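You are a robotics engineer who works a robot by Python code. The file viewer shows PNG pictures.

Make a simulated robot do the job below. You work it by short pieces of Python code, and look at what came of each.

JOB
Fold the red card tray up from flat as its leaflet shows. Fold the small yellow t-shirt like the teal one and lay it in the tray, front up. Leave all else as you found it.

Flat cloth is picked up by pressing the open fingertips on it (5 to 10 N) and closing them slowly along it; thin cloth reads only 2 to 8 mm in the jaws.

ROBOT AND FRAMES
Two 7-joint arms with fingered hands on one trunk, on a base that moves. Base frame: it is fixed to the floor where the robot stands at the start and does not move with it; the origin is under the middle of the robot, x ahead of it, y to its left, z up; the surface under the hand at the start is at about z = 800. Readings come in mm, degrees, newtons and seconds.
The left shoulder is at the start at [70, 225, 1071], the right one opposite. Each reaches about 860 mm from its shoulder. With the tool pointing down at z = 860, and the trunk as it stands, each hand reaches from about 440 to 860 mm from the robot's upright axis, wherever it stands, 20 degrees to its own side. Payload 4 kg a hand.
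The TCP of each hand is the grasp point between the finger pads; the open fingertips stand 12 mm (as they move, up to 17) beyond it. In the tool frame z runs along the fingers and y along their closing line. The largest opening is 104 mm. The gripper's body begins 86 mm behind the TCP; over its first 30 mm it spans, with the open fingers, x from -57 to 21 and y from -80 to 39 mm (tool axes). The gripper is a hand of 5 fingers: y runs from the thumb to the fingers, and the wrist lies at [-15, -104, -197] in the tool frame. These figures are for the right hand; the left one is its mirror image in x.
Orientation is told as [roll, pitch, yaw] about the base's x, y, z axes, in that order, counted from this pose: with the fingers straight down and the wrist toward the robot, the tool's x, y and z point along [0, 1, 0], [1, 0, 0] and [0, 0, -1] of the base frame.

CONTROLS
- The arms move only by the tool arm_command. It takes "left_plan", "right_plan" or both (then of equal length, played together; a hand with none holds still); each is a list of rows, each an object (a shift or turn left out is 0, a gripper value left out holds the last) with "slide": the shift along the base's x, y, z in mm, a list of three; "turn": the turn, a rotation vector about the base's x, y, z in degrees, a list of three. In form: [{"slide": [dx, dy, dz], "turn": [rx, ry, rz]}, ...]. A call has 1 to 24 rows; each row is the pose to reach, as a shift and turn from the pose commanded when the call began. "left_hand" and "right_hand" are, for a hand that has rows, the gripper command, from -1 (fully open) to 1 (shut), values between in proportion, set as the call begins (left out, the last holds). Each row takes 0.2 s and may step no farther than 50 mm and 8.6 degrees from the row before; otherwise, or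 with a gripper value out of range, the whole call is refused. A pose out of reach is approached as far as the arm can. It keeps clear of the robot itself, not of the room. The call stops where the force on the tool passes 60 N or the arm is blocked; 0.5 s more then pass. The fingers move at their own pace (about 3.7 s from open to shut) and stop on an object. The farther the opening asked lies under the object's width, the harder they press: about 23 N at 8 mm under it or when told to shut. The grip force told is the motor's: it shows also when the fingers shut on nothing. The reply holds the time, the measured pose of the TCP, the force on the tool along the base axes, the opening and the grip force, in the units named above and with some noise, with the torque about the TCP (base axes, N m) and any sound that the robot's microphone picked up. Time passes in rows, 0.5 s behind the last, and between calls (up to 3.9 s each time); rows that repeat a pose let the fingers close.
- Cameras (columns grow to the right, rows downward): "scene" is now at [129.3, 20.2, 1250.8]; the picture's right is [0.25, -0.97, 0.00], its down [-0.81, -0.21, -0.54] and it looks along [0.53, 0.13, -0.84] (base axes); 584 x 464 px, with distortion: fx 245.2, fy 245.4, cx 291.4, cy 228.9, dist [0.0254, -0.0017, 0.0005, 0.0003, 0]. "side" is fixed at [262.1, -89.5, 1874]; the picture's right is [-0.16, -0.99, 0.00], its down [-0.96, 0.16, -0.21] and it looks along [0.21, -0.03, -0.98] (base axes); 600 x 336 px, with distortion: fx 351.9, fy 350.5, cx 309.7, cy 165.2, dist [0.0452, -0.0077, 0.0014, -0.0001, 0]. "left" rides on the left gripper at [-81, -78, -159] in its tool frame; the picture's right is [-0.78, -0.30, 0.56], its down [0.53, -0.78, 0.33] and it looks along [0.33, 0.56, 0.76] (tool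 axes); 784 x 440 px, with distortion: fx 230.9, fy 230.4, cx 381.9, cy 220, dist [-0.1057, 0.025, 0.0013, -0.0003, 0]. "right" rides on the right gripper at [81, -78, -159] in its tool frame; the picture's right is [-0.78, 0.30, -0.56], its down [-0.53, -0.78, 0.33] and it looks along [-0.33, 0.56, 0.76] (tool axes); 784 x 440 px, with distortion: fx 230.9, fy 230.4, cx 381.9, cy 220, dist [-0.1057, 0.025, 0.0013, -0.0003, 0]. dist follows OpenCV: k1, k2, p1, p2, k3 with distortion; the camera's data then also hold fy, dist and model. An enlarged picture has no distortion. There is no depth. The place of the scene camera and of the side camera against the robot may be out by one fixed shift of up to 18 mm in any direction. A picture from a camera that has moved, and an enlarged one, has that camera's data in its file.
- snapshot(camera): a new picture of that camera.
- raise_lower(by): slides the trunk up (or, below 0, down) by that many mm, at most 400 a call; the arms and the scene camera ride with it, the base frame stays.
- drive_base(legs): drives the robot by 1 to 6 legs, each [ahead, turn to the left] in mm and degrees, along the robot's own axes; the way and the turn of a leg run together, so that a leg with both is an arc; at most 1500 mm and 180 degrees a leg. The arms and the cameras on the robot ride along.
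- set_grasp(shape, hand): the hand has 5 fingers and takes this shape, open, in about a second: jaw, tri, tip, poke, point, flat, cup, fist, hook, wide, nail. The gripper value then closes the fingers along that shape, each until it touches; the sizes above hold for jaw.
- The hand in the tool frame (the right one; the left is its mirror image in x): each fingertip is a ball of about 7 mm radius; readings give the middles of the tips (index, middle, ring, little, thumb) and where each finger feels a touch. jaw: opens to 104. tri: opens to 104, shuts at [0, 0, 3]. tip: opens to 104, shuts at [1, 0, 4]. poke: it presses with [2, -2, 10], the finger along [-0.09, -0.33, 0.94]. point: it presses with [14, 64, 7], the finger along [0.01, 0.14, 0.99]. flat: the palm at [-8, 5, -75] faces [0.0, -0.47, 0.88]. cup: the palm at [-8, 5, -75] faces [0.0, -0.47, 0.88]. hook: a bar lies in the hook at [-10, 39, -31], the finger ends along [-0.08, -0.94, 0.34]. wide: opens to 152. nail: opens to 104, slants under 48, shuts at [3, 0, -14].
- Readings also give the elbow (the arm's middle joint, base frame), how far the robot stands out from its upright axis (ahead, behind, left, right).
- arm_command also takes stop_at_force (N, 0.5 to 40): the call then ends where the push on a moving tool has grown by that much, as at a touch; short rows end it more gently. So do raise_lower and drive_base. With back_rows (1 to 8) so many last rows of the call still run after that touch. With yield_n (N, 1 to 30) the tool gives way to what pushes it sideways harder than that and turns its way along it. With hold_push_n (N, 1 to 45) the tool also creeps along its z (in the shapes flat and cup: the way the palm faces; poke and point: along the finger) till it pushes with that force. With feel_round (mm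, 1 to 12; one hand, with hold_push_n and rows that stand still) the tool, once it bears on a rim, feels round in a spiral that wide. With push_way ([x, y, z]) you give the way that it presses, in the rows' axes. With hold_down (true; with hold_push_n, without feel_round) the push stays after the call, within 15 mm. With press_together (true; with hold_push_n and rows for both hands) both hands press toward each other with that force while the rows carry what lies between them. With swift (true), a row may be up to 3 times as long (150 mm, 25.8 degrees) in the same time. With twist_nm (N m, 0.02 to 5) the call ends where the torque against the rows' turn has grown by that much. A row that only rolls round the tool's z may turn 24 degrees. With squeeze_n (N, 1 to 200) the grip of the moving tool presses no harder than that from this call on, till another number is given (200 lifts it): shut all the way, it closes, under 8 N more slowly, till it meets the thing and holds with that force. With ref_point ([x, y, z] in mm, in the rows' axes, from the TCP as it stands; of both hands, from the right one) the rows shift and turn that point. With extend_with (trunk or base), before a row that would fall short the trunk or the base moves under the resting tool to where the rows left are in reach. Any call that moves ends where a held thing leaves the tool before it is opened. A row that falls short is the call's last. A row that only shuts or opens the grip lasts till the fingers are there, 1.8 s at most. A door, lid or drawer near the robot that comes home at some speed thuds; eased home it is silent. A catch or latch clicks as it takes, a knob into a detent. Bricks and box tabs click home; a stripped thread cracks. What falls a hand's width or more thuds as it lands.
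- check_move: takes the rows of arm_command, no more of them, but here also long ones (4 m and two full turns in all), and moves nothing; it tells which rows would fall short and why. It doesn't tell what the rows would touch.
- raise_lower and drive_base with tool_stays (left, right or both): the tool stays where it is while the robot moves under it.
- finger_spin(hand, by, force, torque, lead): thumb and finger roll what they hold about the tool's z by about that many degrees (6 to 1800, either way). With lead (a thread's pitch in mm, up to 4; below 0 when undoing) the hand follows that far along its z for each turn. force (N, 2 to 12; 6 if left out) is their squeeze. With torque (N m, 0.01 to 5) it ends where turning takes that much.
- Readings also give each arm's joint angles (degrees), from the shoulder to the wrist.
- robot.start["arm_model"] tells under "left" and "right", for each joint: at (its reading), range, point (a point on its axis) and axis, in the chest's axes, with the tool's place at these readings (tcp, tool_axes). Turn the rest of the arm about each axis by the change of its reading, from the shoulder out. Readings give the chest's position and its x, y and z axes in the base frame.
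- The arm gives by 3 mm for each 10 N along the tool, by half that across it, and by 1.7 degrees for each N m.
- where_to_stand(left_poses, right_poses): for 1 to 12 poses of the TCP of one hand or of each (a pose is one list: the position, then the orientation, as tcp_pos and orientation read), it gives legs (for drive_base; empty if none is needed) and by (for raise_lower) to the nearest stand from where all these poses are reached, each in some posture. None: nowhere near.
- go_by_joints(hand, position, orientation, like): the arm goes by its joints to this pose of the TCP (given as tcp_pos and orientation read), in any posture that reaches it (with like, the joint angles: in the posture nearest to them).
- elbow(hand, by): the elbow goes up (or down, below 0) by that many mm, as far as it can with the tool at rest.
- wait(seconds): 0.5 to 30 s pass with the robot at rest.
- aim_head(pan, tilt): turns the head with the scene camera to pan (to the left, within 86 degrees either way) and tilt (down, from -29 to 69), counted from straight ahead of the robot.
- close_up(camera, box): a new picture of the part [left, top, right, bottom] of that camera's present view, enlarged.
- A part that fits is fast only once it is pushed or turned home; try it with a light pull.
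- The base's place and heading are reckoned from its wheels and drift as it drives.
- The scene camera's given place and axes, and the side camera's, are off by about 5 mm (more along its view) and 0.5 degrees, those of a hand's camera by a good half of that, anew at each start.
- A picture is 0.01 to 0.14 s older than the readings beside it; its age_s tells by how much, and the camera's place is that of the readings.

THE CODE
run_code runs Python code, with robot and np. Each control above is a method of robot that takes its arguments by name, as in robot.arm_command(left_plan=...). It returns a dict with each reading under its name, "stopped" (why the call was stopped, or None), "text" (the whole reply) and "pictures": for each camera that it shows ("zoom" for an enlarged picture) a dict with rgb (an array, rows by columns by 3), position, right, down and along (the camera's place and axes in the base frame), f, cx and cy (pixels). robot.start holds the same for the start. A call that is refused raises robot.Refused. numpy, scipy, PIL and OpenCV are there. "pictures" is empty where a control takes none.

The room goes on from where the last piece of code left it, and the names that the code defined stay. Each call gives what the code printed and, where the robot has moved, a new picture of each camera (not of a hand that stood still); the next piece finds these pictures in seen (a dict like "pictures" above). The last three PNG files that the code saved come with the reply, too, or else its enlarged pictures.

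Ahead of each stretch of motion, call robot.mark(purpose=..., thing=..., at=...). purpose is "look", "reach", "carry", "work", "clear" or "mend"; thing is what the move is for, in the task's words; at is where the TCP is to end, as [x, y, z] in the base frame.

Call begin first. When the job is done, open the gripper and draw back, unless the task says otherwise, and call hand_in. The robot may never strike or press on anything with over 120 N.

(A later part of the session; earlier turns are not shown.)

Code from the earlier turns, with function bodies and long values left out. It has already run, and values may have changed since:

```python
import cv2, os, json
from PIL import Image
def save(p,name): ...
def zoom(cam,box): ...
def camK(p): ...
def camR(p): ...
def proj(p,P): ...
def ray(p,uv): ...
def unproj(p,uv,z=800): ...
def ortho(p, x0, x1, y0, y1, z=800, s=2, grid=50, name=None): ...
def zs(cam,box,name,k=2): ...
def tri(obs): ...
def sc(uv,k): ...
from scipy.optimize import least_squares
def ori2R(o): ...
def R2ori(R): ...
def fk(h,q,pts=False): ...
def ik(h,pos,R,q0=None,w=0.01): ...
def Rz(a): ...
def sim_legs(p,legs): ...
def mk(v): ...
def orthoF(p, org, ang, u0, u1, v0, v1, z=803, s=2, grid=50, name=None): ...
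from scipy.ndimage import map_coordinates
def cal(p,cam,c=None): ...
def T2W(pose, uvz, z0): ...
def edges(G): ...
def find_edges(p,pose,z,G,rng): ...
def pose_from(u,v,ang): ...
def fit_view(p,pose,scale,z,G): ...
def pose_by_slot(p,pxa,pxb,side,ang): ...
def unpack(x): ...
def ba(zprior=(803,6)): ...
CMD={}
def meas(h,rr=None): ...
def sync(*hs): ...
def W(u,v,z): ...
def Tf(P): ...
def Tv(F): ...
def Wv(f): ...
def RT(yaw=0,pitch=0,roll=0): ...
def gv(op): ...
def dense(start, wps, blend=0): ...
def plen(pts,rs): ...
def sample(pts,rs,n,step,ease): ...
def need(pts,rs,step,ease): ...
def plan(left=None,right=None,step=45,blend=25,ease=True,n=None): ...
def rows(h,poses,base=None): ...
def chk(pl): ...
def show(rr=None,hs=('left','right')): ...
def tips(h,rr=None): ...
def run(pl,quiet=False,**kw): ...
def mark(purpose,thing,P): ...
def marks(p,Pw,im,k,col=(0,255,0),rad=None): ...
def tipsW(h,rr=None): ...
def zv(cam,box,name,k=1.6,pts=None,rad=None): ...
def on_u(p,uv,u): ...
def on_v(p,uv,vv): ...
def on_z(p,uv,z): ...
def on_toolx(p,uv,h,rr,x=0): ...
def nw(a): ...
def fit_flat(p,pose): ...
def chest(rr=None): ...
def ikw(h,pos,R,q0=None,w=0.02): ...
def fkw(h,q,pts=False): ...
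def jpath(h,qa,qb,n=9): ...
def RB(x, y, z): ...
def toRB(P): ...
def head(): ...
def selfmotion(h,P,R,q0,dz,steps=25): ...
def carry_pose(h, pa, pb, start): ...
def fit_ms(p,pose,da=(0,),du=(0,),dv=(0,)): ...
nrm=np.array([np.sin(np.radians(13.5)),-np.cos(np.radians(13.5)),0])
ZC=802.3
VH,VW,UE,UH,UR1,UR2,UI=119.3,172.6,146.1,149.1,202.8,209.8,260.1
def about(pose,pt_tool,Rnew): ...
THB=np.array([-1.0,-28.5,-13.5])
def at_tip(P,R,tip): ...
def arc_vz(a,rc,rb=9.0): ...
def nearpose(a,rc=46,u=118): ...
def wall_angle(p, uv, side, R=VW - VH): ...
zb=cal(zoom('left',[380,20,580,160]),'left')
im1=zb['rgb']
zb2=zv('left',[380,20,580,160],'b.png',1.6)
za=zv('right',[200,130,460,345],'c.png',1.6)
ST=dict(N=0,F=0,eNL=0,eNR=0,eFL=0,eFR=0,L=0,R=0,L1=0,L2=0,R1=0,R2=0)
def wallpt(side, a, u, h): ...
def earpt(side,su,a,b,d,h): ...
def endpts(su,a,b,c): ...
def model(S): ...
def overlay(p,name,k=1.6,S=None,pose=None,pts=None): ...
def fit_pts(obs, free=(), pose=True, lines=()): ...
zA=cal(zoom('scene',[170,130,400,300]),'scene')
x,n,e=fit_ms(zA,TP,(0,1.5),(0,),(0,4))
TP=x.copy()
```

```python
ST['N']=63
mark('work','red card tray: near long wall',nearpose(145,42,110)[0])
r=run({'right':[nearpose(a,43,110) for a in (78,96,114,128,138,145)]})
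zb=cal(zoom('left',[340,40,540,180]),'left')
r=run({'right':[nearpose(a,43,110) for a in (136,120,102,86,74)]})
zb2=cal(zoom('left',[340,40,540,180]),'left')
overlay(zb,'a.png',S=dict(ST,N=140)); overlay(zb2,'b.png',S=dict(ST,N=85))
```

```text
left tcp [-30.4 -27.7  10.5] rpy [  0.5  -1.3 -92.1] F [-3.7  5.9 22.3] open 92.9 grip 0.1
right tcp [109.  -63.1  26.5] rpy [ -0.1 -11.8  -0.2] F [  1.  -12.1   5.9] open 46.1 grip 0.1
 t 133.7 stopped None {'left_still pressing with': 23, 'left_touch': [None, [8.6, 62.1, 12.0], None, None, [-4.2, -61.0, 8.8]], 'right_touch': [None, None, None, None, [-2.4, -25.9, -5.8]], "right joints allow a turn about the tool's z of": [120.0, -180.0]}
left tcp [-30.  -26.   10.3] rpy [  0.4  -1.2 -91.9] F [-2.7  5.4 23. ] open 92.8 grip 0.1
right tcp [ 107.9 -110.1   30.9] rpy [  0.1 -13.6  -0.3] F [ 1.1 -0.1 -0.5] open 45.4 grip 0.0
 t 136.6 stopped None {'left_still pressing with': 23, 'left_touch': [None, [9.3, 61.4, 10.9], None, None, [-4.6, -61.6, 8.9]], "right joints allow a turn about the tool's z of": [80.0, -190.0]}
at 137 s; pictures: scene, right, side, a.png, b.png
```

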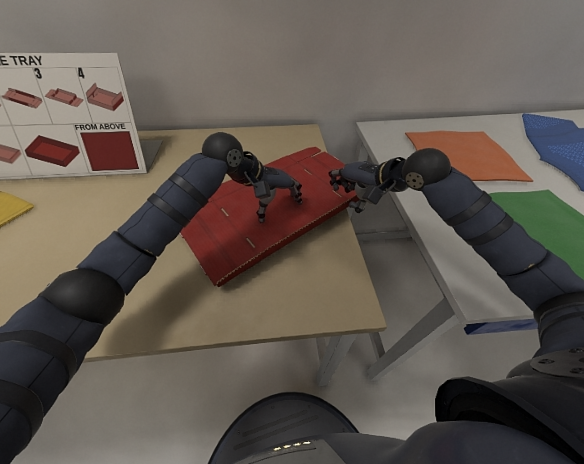

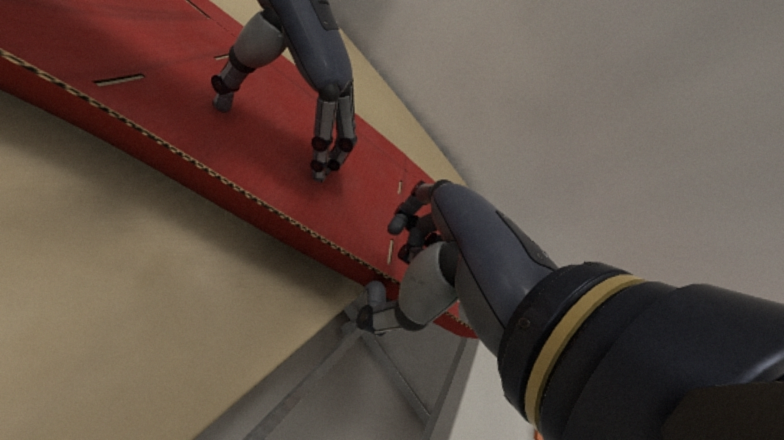

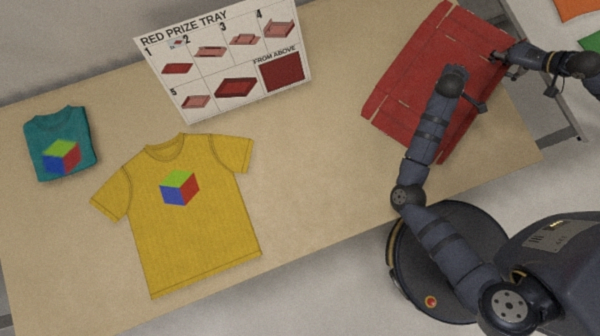

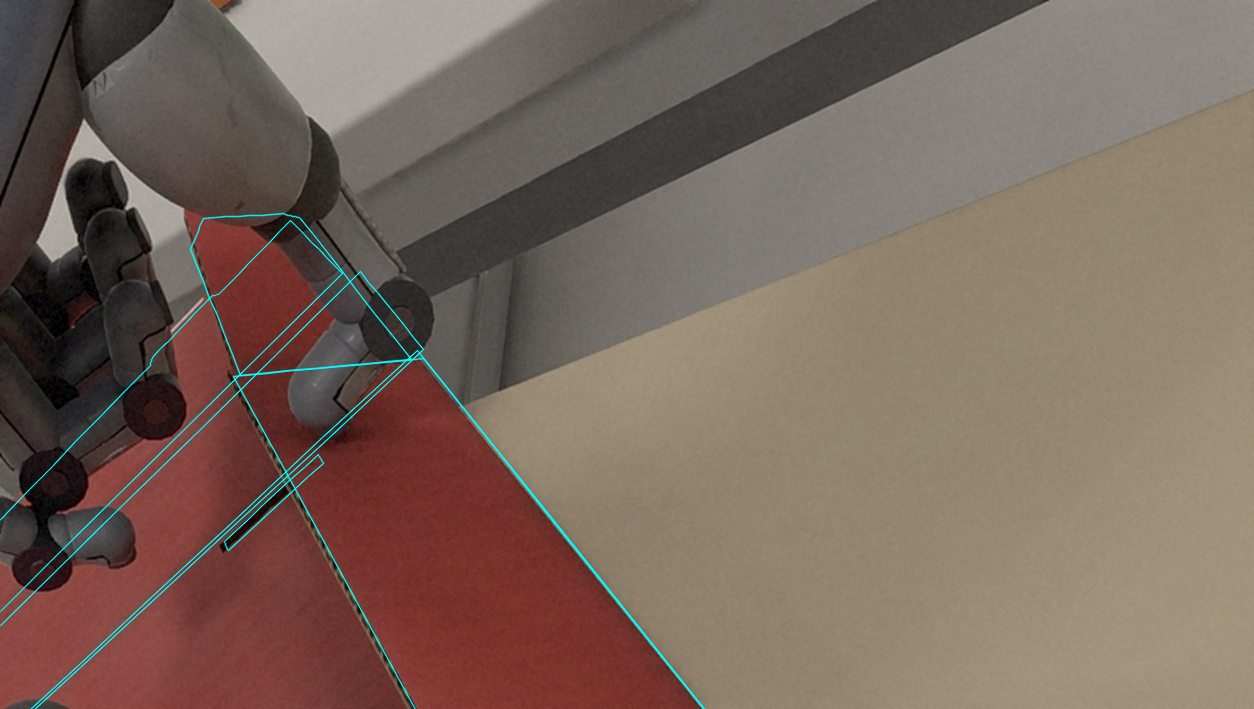

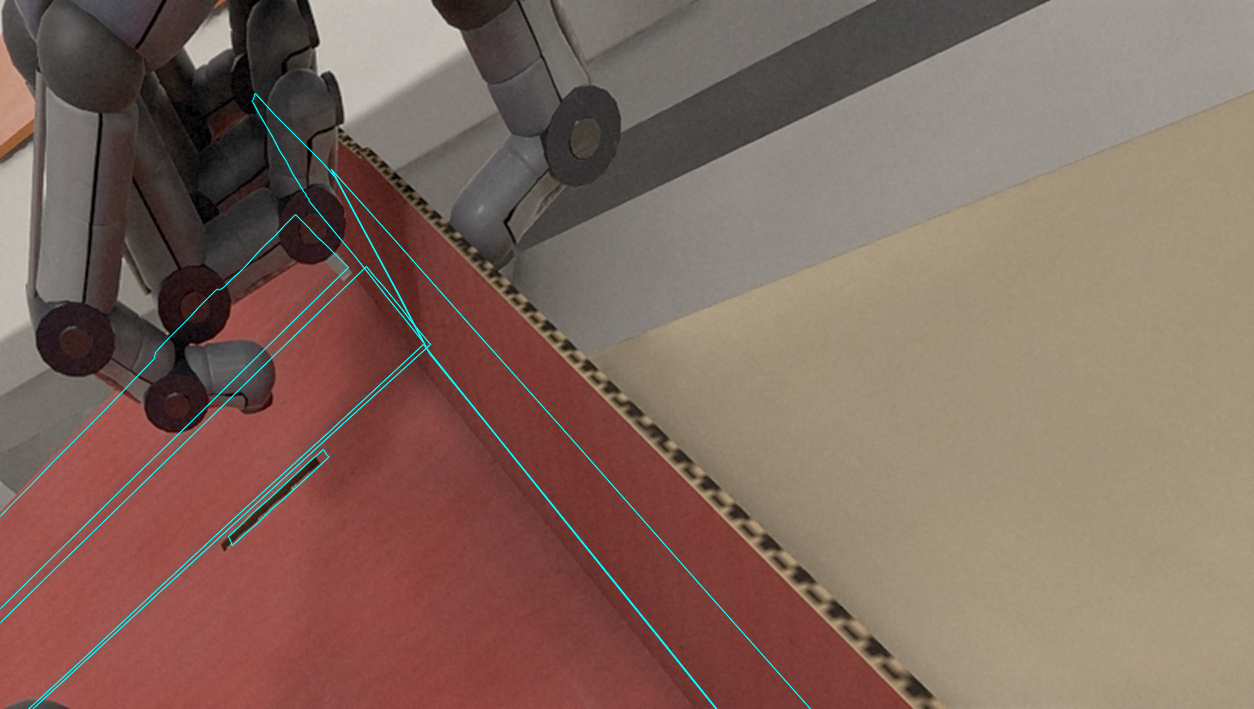

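```python
zA=cal(zoom('scene',[170,130,400,300]),'scene'); x,n,e=fit_ms(zA,TP,(0,1),(0,),(0,2)); print(Tf([x[0],x[1],ZC]),x[2]-TP[2],n,e); TP=x.copy(); sync()
print('overbent',wall_angle(zb,sc((350,595),1.6),-1),'released',wall_angle(zb2,sc((700,480),1.6),-1))
zb3=cal(zoom('left',[340,40,540,180]),'left'); overlay(zb3,'a.png',S=dict(ST,N=72))
```

```text
[-0.31012991  1.21703577  0.        ] 0.5134904228851767 58 0.17395886556733903
overbent (137.5, 45.8) released (73.2, -3.5)
at 140 s; pictures: a.png
```

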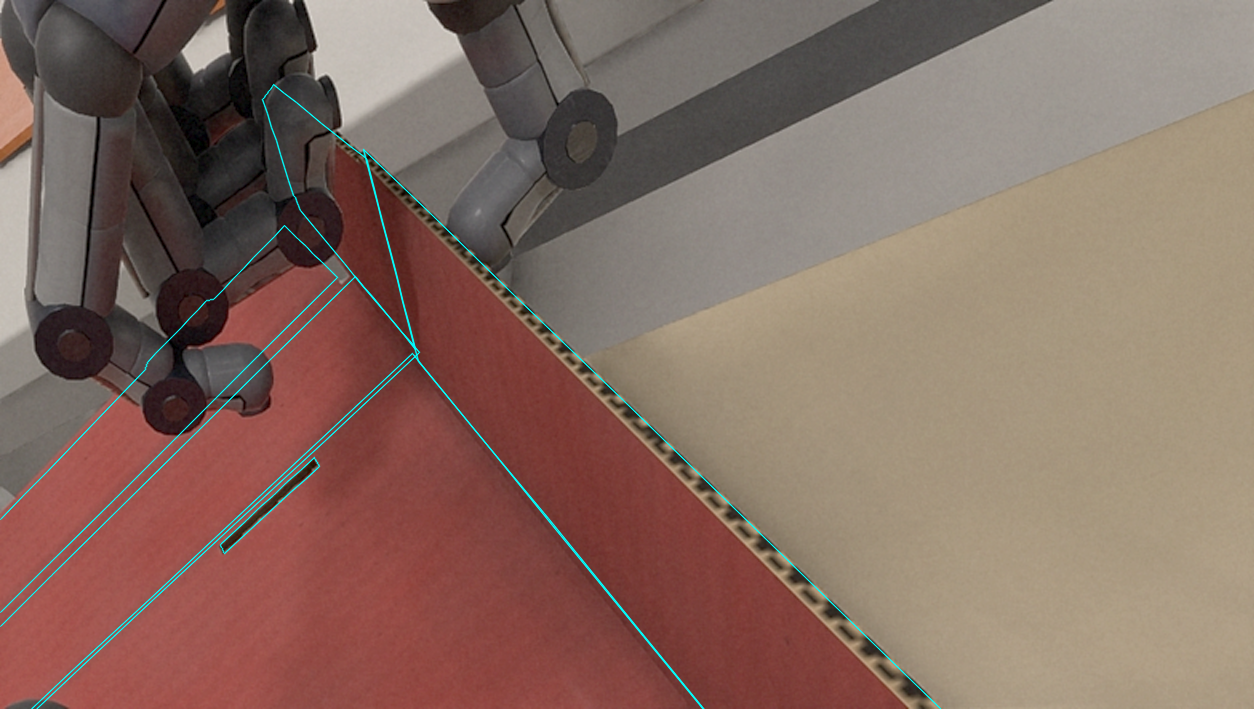

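```python
r=run({'right':[nearpose(a,43,110) for a in (66,58,54)]})
zb2=cal(zoom('left',[340,40,540,180]),'left'); overlay(zb2,'a.png',S=dict(ST,N=72))
def scan_wall(p,side,us=(-60,-30,0,30,60),rng=(40,110)):
    # find the corrugated top edge: darkest/least red line along the wall's sweep
    red=cv2.GaussianBlur(p['rgb'][...,0].astype(float)-p['rgb'][...,1],(0,0),1); lum=cv2.GaussianBlur(p['rgb'].astype(float).sum(2),(0,0),0.7)
    A=np.arange(rng[0],rng[1],0.5); sc_=[]
    for a in A:
        uv=proj(p,T2W(TP,[wallpt(side,a,u,VW-VH) for u in np.linspace(us[0],us[-1],200)],ZC)); ok=(uv[:,0]>1)&(uv[:,1]>1)&(uv[:,0]<lum.shape[1]-2)&(uv[:,1]<lum.shape[0]-2)
        f=map_coordinates(lum,[uv[ok,1],uv[ok,0]],order=1); sc_.append(np.median(abs(np.diff(f))) if ok.sum()>30 else 0)
    sc_=np.convolve(sc_,np.ones(3)/3,'same'); return A[np.argmax(sc_)],round(float(max(sc_)),1)
print(scan_wall(zb2,-1),scan_wall(zb3,-1))
```

```text
left tcp [-30.1 -26.8  10.7] rpy [  0.4  -1.5 -92.4] F [-3.2  5.3 23. ] open 92.9 grip 0.0
right tcp [ 108.5 -120.3   24.3] rpy [ -0.1 -16.6   0.2] F [0.3 0.7 0.4] open 45.4 grip 0.0
 t 143.2 stopped None {'left_still pressing with': 23, 'left_touch': [None, [9.1, 62.6, 12.4], None, None, [-5.4, -60.6, 9.3]], "right joints allow a turn about the tool's z of": [110.0, -190.0]}
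(np.float64(73.5), 31.8) (np.float64(73.5), 37.4)
at 144 s; pictures: scene, right, side, a.png
```

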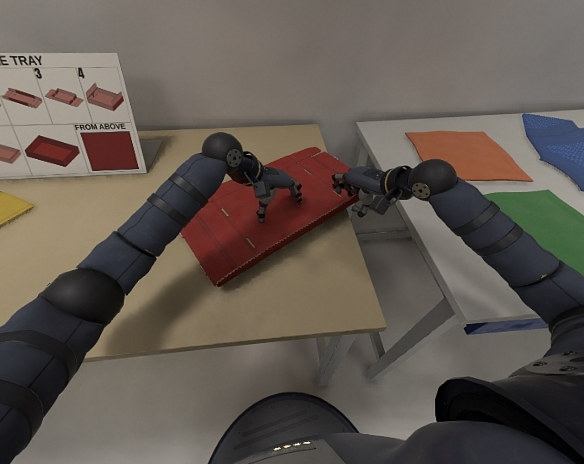

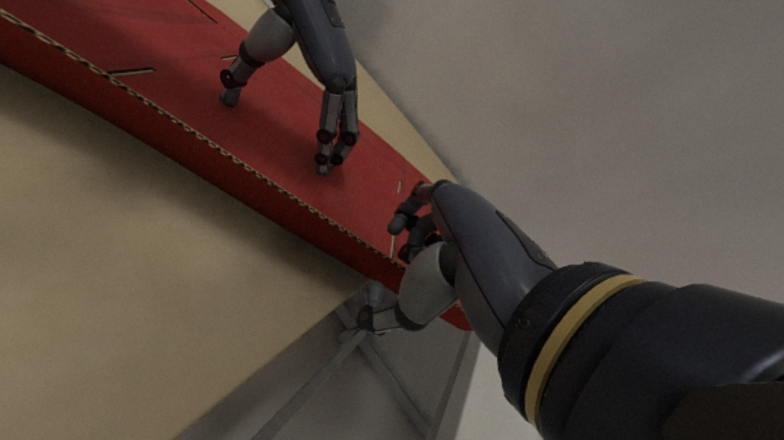

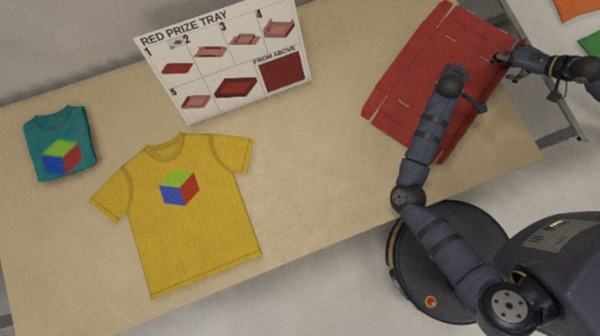

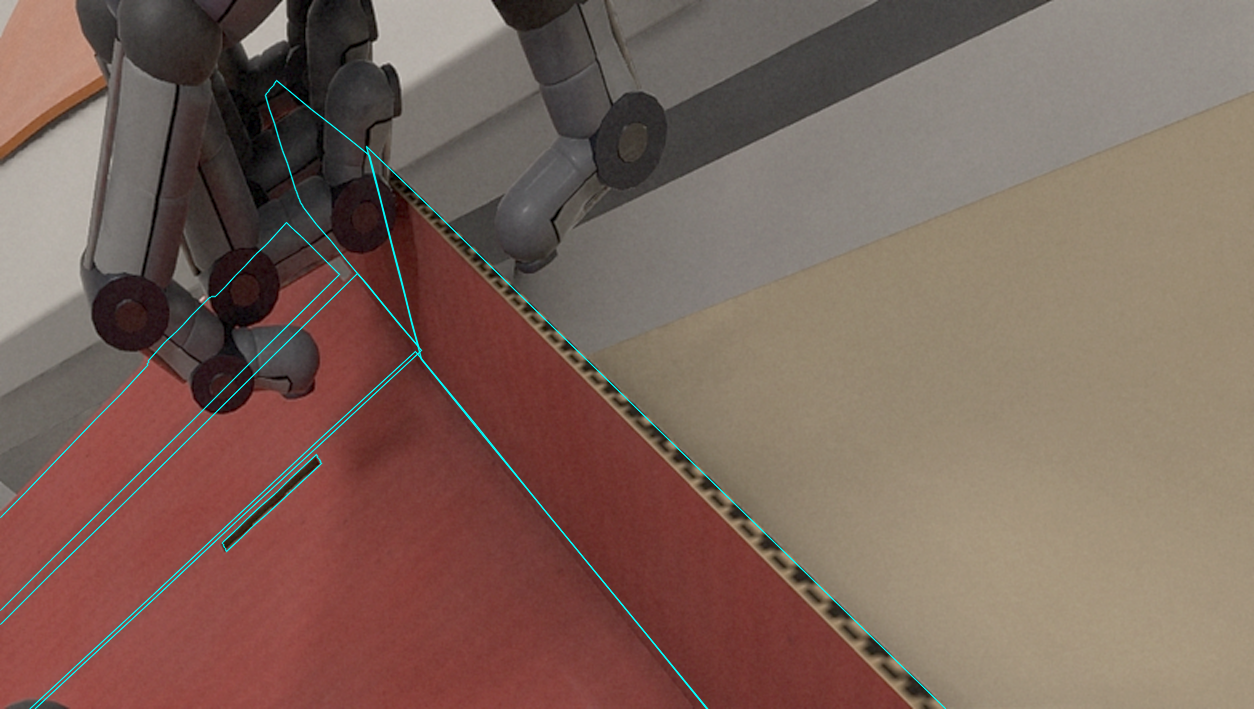

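```python
mark('work','red card tray: near long wall',nearpose(168,43,110)[0])
r=run({'right':[nearpose(a,44,110) for a in (66,86,106,124,136)]})
r=run({'right':[nearpose(a,44,110) for a in (144,152,160,168)]},stop_at_force=13)
zb=cal(zoom('left',[340,40,540,180]),'left'); print(scan_wall(zb,-1,(40,90),(120,175)))
if r['stopped']: CMD['right']=meas('right')
r=run({'right':[nearpose(a,44,110) for a in (146,128,108,88,72)]})
zb2=cal(zoom('left',[340,40,540,180]),'left'); print(scan_wall(zb2,-1))
overlay(zb,'a.png',S=dict(ST,N=155)); overlay(zb2,'b.png',S=dict(ST,N=85))
```

```text
left tcp [-30.2 -27.5  10.1] rpy [  0.2  -0.9 -92.5] F [-0.3  6.9 22.5] open 92.2 grip 0.0
right tcp [108.9 -64.5  29.8] rpy [ -0.1 -11.7   0.1] F [ 0.7 -6.4  2.7] open 45.4 grip 0.1
 t 146.3 stopped None {'left_still pressing with': 23, 'left_touch': [None, [8.6, 62.3, 11.5], None, None, [-5.9, -61.2, 8.3]], 'right_touch': [None, None, None, None, [-1.5, -25.1, -5.8]], "right joints allow a turn about the tool's z of": [120.0, -180.0]}
left tcp [-30.  -27.1  10. ] rpy [  0.3  -1.  -92.4] F [ 1.3  7.1 22.2] open 92.6 grip 0.1
right tcp [109.5 -57.8  29.1] rpy [ -0.1 -11.7   0.2] F [ 0.9 -4.7  4.1] open 44.5 grip 0.0
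 t 148.0 stopped stopped in row 4 (right hand): the force on the tool changed by as much as was asked; the commanded pose now lies on the row's line, as far along as the tool got {'left_still pressing with': 23, 'left_touch': [None, [9.3, 63.2, 10.6], None, None, [-3.9, -61.2, 8.0]], 'right_touch': [None, None, None, None, [-1.2, -25.1, -6.8]], "right joints allow a turn about the tool's z of": [90.0, -180.0], 'stopped in row 4 (right hand)': "the force on the tool changed by as much as was asked; the commanded pose now lies on the row's line, as far along as the tool got"}
(np.float64(144.5), 7.6)
left tcp [-29.5 -27.2  10.2] rpy [  0.2  -1.3 -92.6] F [ 0.3  5.4 23.5] open 93.1 grip 0.1
right tcp [ 108.5 -108.    29.2] rpy [ -0.1 -14.5   0.1] F [ 1.6 -0.2 -0.7] open 45.2 grip 0.0
 t 150.5 stopped None {'left_still pressing with': 23, 'left_touch': [None, [8.4, 61.7, 11.3], None, None, [-4.1, -62.5, 7.5]], "right joints allow a turn about the tool's z of": [80.0, -190.0]}
(np.float64(81.0), 29.5)
at 151 s; pictures: scene, right, side, a.png, b.png
```

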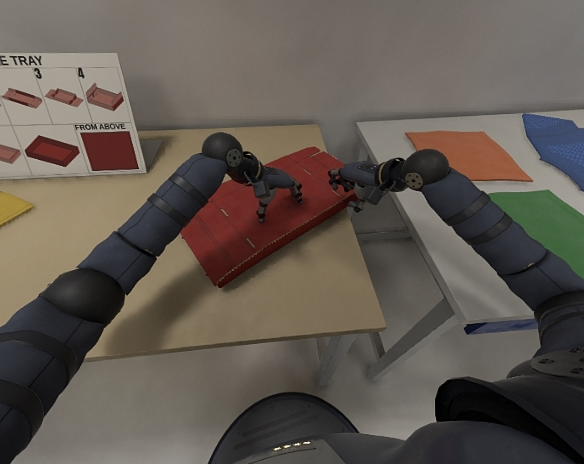

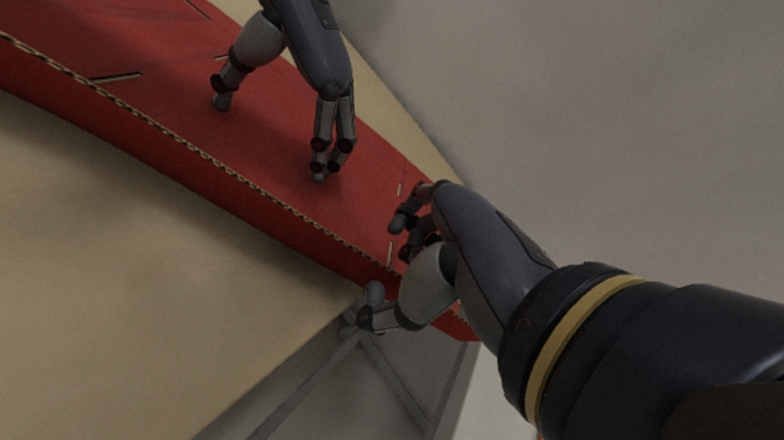

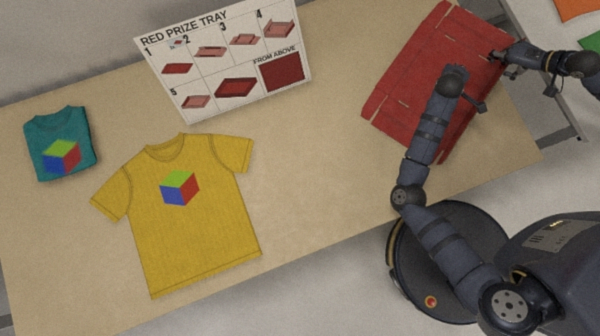

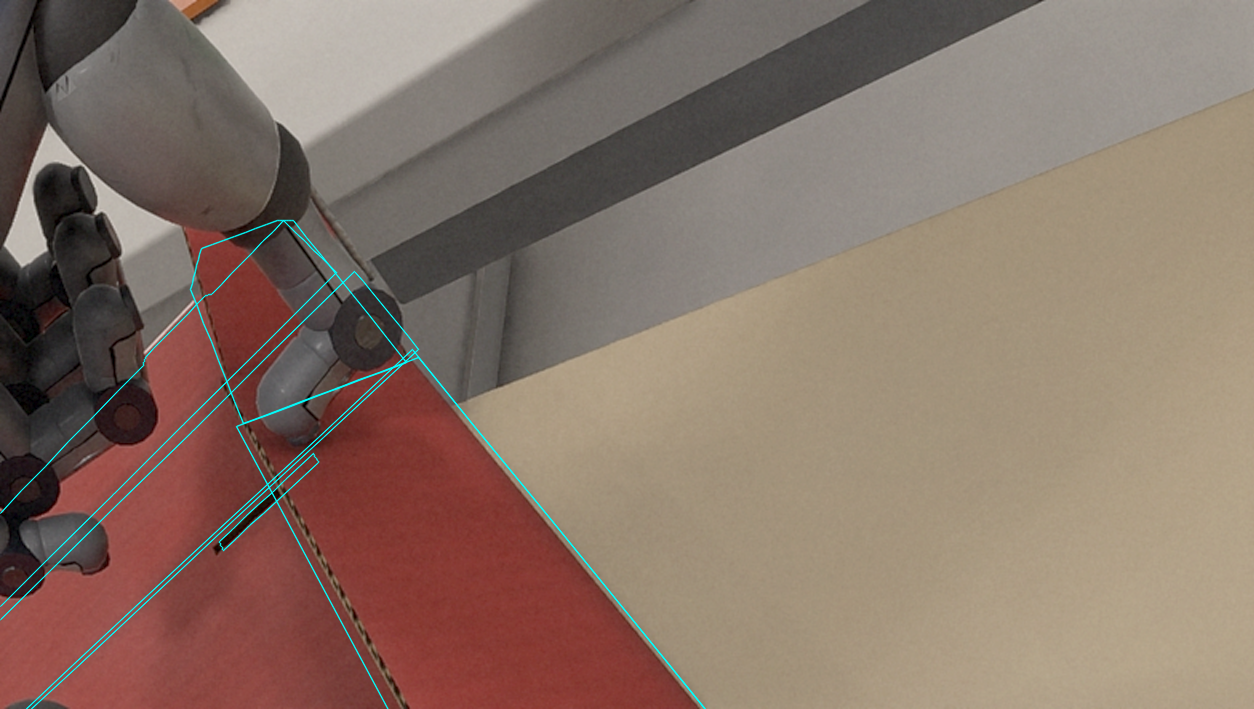

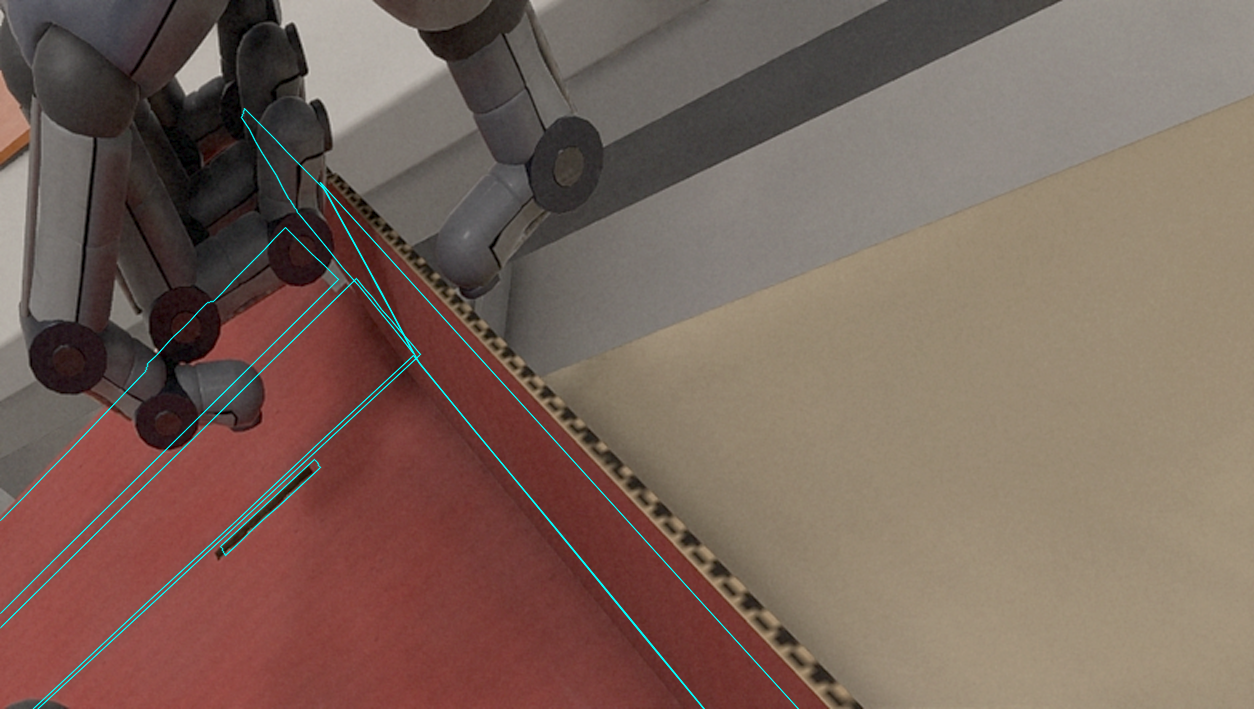

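```python
zA=cal(zoom('scene',[170,130,400,300]),'scene'); x,n,e=fit_ms(zA,TP,(0,1),(0,),(0,2)); print(Tf([x[0],x[1],ZC]),x[2]-TP[2],n,e); TP=x.copy(); ST['N']=80
sync(); CMD['left']=(CMD['left'][0]+np.array([0,0,-8.]),CMD['left'][1])   # commanded pose lies deeper under the 23 N push
LTH=np.array([0,-58.7,2.5]); RIX=np.array([-0.4,46.8,3.8])
PIV=(-90,-25)
piv=W(*PIV,0)
for ang in (46,36,26,16,7):
    Rr_=Rz(ang-TP[2]); c_=Rr_@(W(0,0,0)-piv)+piv; po=[c_[0],c_[1],ang]
    print(ang,c_.round(0),'far corner over',round(T2W(po,[[UE,VW]],0)[0]@nrm-909,1),'clear',round(1058-(T2W(po,[[255.7,154.6],[260,113.7],[260,-113.7],[263,78],[263,-78]],0)@nrm).max(),1))
Lw=at_tip(W(*PIV,17),RT(-105,-8),LTH)
Rw=at_tip(W(142.3,58,18),RT(0,5),RIX)
pl=plan(left=[(CMD['left'][0]+np.array([0,0,22.]),CMD['left'][1]),Lw],right=[(W(112,-106,72),RT(0,-10)),(W(135,-30,72),RT(0,0)),Rw],blend=15); c=chk(pl); print(len(pl['left']))
```

```text
[-0.38880807  1.1420377   0.        ] 0.37763158862628643 55 0.1371701536510255
46 [ 665. -604.  802.] far corner over -136.1 clear 35.2
36 [ 656. -618.  802.] far corner over -86.5 clear 20.7
26 [ 645. -629.  802.] far corner over -41.3 clear 17.1
16 [ 631. -639.  802.] far corner over -1.8 clear 23.0
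7 [ 618. -646.  802.] far corner over 27.9 clear 14.2
check: every row is in reach
left fingertips at the last pose, as now bent (base frame): [[635.0, -663.0, 825.0], [650.0, -654.0, 823.0], [665.0, -646.0, 827.0], [675.0, -634.0, 846.0], [581.0, -562.0, 814.0]]
right fingertips at the last pose, as now bent (base frame): [[795.0, -671.0, 839.0], [781.0, -701.0, 875.0], [790.0, -713.0, 883.0], [798.0, -722.0, 890.0], [753.0, -713.0, 846.0]]
6
at 154 s; pictures: scene, side, 154_zoom.png
```

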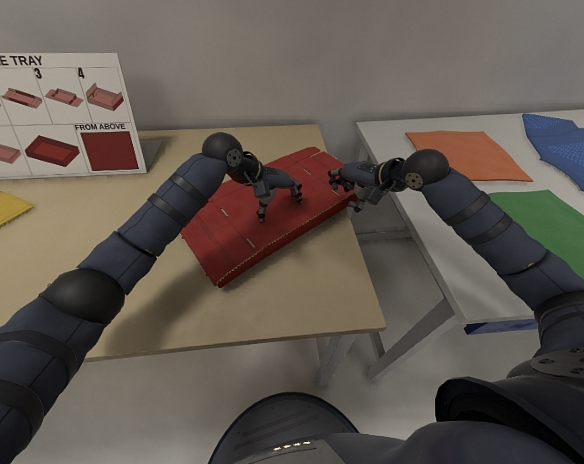

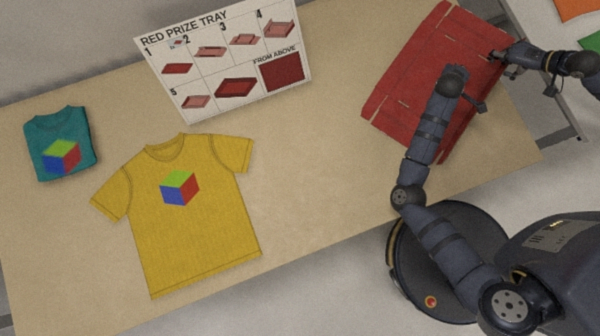

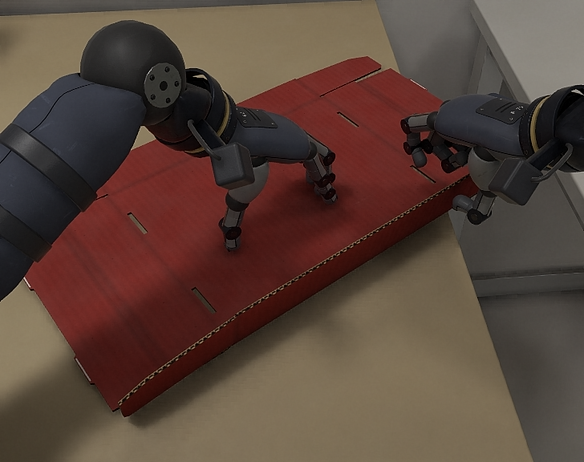

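```python
Rw=at_tip(W(142.3,58,19),RT(0,3),RIX)
pl=plan(left=[(CMD['left'][0]+np.array([0,0,22.]),CMD['left'][1]),Lw],right=[(W(110,-110,92),RT(0,-10)),(W(130,-40,92),RT(0,0)),(W(141,8,45),RT(0,3)),Rw],blend=15,step=40)
mark('reach','red card tray: turn it so the far wall overhangs',Rw[0])
r=run(pl,right_hand=gv(82)); print(tips('right')[[0,4]].round(1),tips('left')[[0,1,4]].round(1)); sync()
za=zv('right',[340,170,440,260],'a.png',1.6,[tipsW('right')[0],tipsW('right')[0]-np.array([0,0,19])])
overlay(za,'b.png',pts=[tipsW('right')[0]])
```

```text
left tcp [-36.4 -41.4  18.8] rpy [  -0.8   -6.1 -105.3] F [-0.2  2.  -1. ] open 101.8 grip 0.1
right tcp [141.8  11.1  24.5] rpy [ 0.2  3.2 -0.2] F [ 0.7  0.8 -0.5] open 82.9 grip 0.1
 t 157.8 stopped None {"left joints allow a turn about the tool's z of": [50.0, -110.0], "right joints allow a turn about the tool's z of": [130.0, -60.0]}
[[142.   58.6  17.3]
 [141.4 -37.9  24.9]] [[ 18.8 -62.8  21.7]
 [ 23.3 -46.3  21.3]
 [-93.7 -25.9  11.5]]
at 158 s; pictures: scene, right, left, side, a.png, b.png
```

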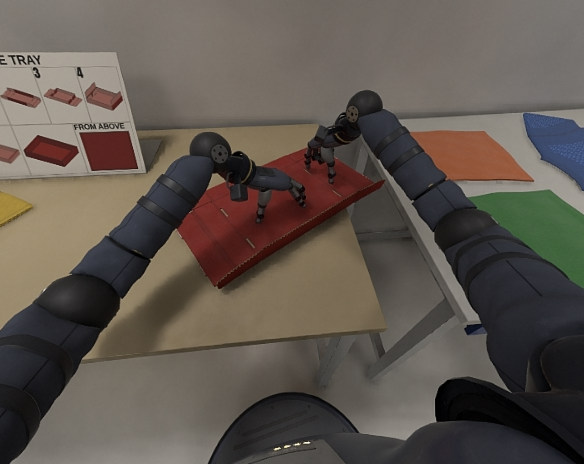

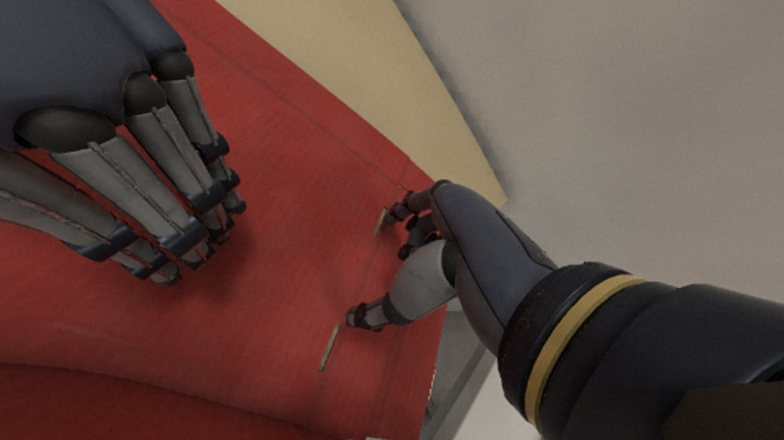

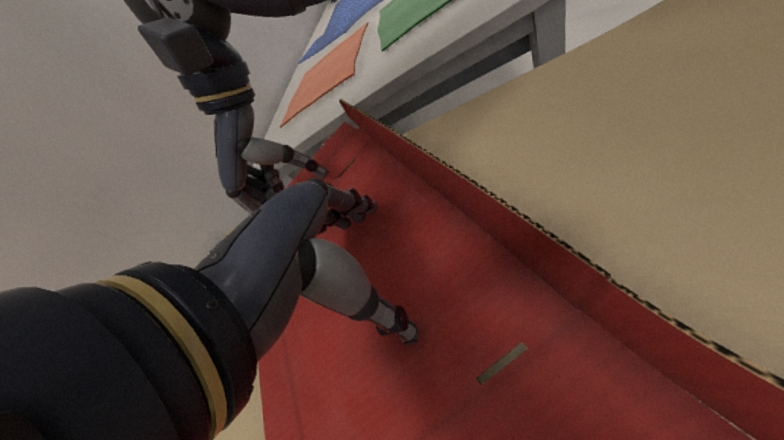

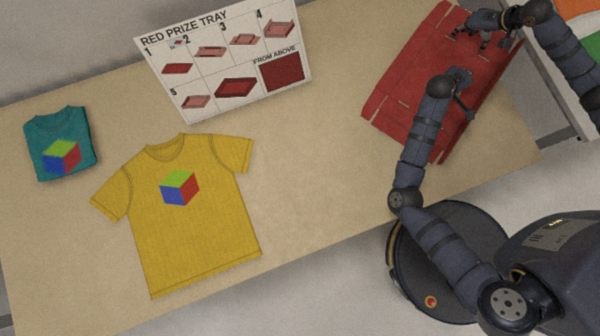

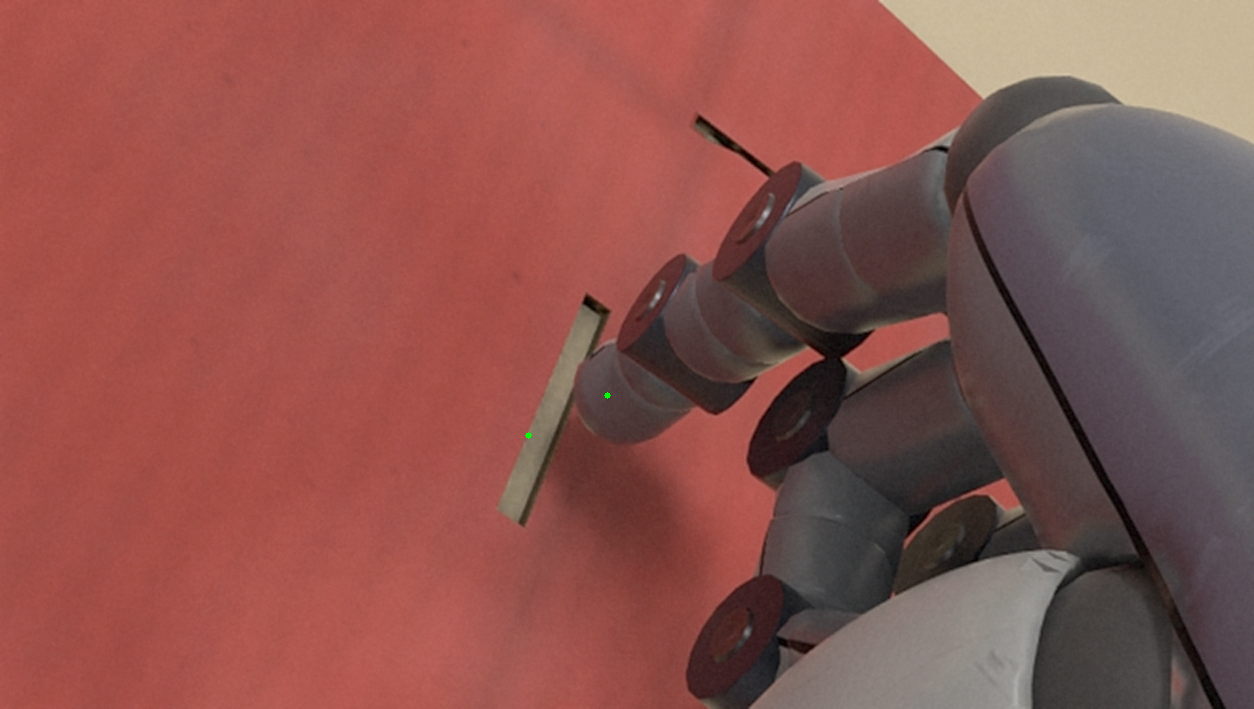

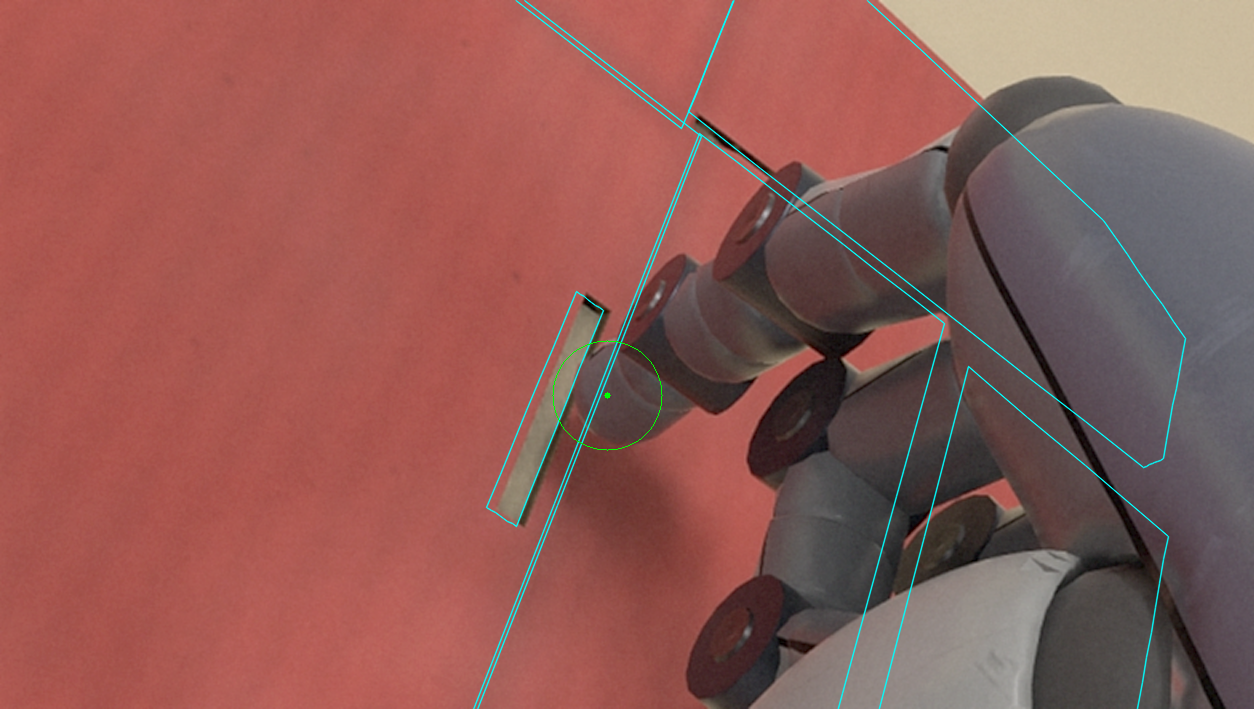

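```python
TP0=TP.copy(); piv=tipsW('left')[4].copy(); piv[2]=0
def rot_pose(pose,da,c): 
    R=Rz(da); return R@(pose[0]-c)+c,R@pose[1]
Rs=(CMD['right'][0]+Wv([-1.0,-3,-7]),CMD['right'][1]); Ls=(CMD['left'][0]+np.array([0,0,-1.]),CMD['left'][1])
DA=6.0-TP0[2]
def legs_(fs): return {'left':[rot_pose(Ls,-12*f,piv) for f in fs],'right':[rot_pose(Rs,DA*f,piv) for f in fs]}
mark('carry','red card tray: turn it so the far wall overhangs',rot_pose(Rs,DA,piv)[0])
c=chk(legs_([0,.25,.5,.75,1]))
r=run(legs_([0,0,0,0,0,.04,.12,.22,.32,.42,.5]),hold_push_n=5,push_way=[0,0,-1])
def tray_at(f):
    c_=Rz(DA*f)@(np.r_[TP0[:2],0]-piv)+piv; return np.array([c_[0],c_[1],TP0[2]+DA*f])
zA=cal(zoom('scene',[160,120,430,320]),'scene'); x,n,e=fit_ms(zA,tray_at(.5),(0,2,4,7),(0,),(0,4)); print(tray_at(.5),x,n,e)
overlay(zA,'a.png',2,pose=x)
```

```text
check: every row is in reach
left fingertips at the last pose, as now bent (base frame): [[612.0, -672.0, 824.0], [628.0, -667.0, 822.0], [644.0, -662.0, 826.0], [657.0, -652.0, 845.0], [580.0, -558.0, 811.0]]
right fingertips at the last pose, as now bent (base frame): [[685.0, -782.0, 814.0], [637.0, -796.0, 867.0], [636.0, -812.0, 875.0], [636.0, -824.0, 882.0], [589.0, -792.0, 820.0]]
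left tcp [-38.3 -48.   14.1] rpy [  -0.5   -6.2 -111.3] F [0.5 1.7 5.8] open 102.8 grip 0.0
right tcp [137.9 -72.8  13.2] rpy [  0.5   2.  -19.9] F [0.1 1.5 5.5] open 82.6 grip 3.2
 t 160.5 stopped None {'left_touch': [None, None, None, None, [-1.2, -59.8, 7.1]], 'right_touch': [[2.5, 51.7, 11.0], None, None, None, None], "left joints allow a turn about the tool's z of": [50.0, -110.0], "right joints allow a turn about the tool's z of": [60.0, -130.0]}
[ 643.68847584 -630.39210765   25.99614272] [ 623.67251007 -646.95223981   46.2746071 ] 5 0.15158967638915577
at 161 s; pictures: scene, right, left, side, a.png
```

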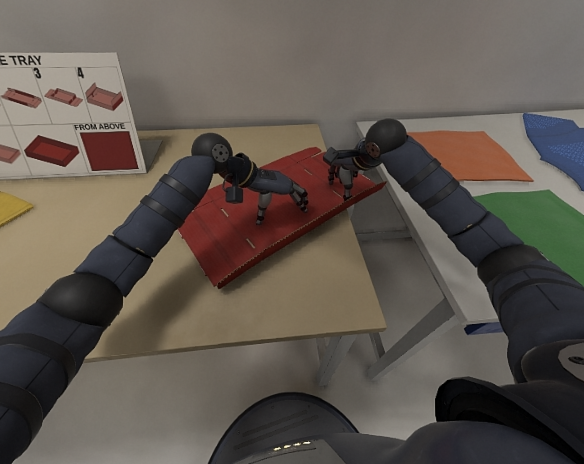

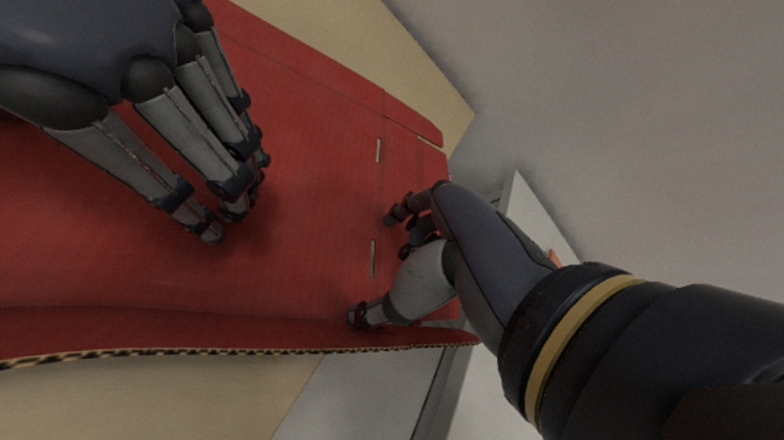

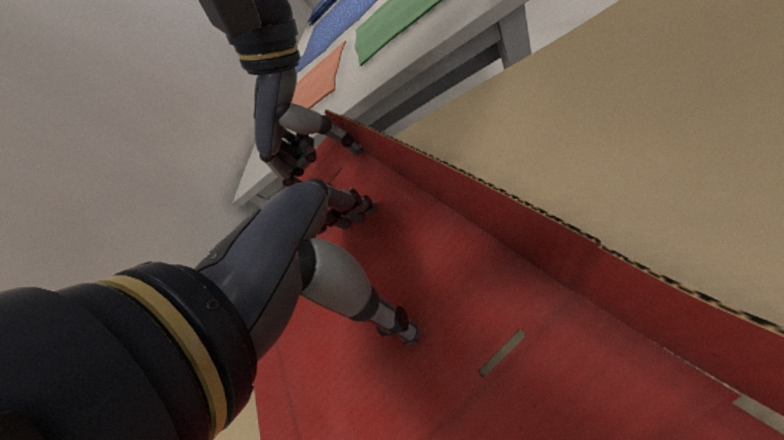

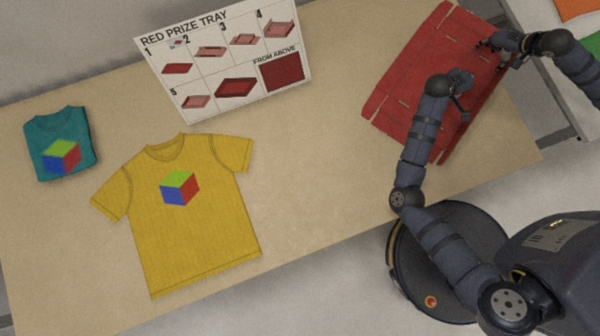

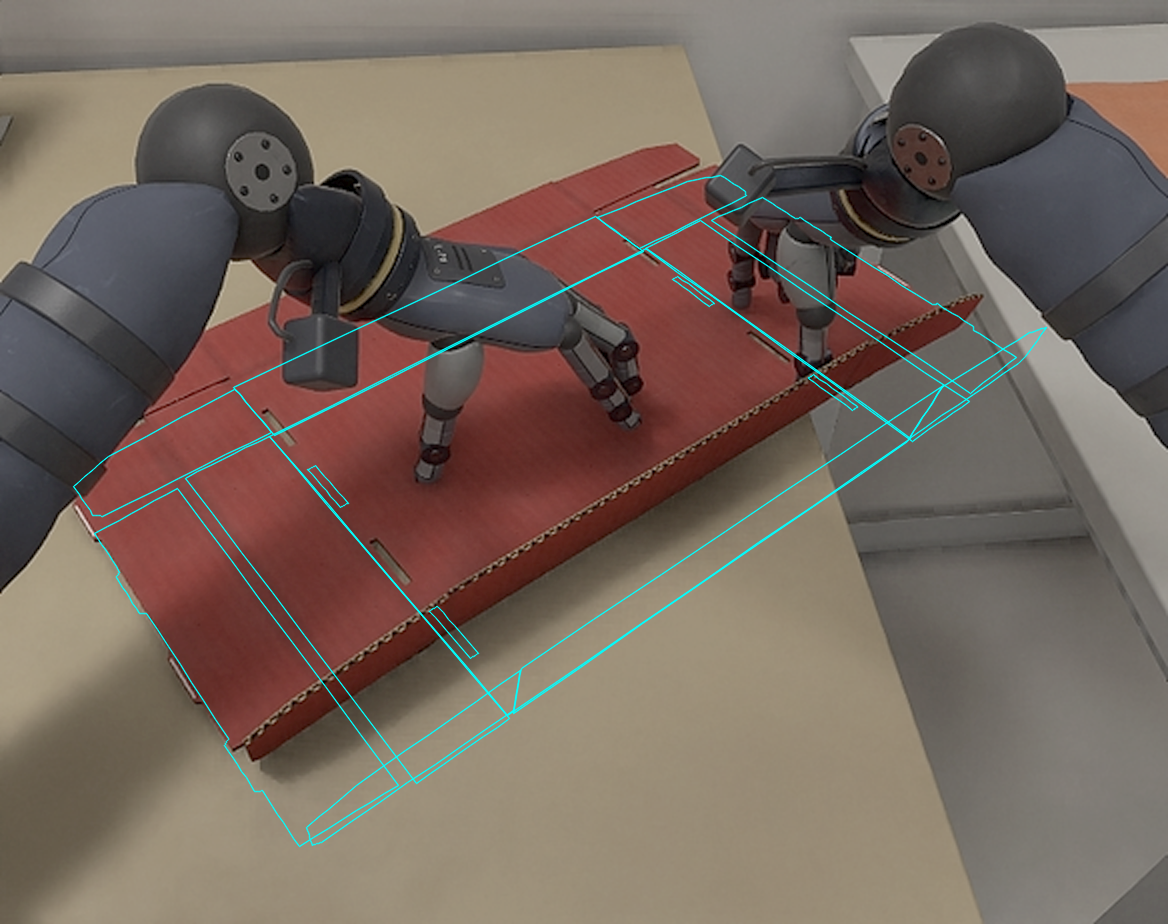

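```python
x,n,e=fit_ms(zA,TP0,(0,-1,-2),(0,),(0,-3)); print(TP0,x,n,e); TP=x.copy(); sync(); show(); print(tips('right')[[0,4]].round(1),tips('left')[[0,4]].round(1))
zb=cal(zoom('left',[300,90,460,220]),'left'); print(scan_wall(zb,-1,(20,110))); overlay(zb,'a.png',pts=[tipsW('right')[4]])
za=cal(zoom('right',[280,230,500,380]),'right'); overlay(za,'b.png',pts=[tipsW('right')[4]])
```

```text
[ 664.70884572 -603.98841704   45.99228543] [ 663.23125858 -605.59920127   45.40211426] 34 0.11327043206502993
left tcp [-37.9 -46.2  14.1] rpy [  -0.5   -6.2 -110.7] F [0.4 1.7 5.8] open 102.8 grip 0.0
right tcp [138.5 -69.2  13.2] rpy [  0.5   2.  -19.3] F [0.1 1.5 5.5] open 82.6 grip 3.2
 t 160.5 stopped None {'left_touch': [None, None, None, None, [-1.2, -59.8, 7.1]], 'right_touch': [[2.5, 51.7, 11.0], None, None, None, None], "left joints allow a turn about the tool's z of": [50.0, -110.0], "right joints allow a turn about the tool's z of": [60.0, -130.0]}
[[ 154.2  -24.2    7.7]
 [ 122.3 -113.3   11.9]] [[ 15.  -72.7  17. ]
 [-93.6 -26.3   5. ]]
(np.float64(75.5), 18.2)
at 161 s; pictures: a.png, b.png
```

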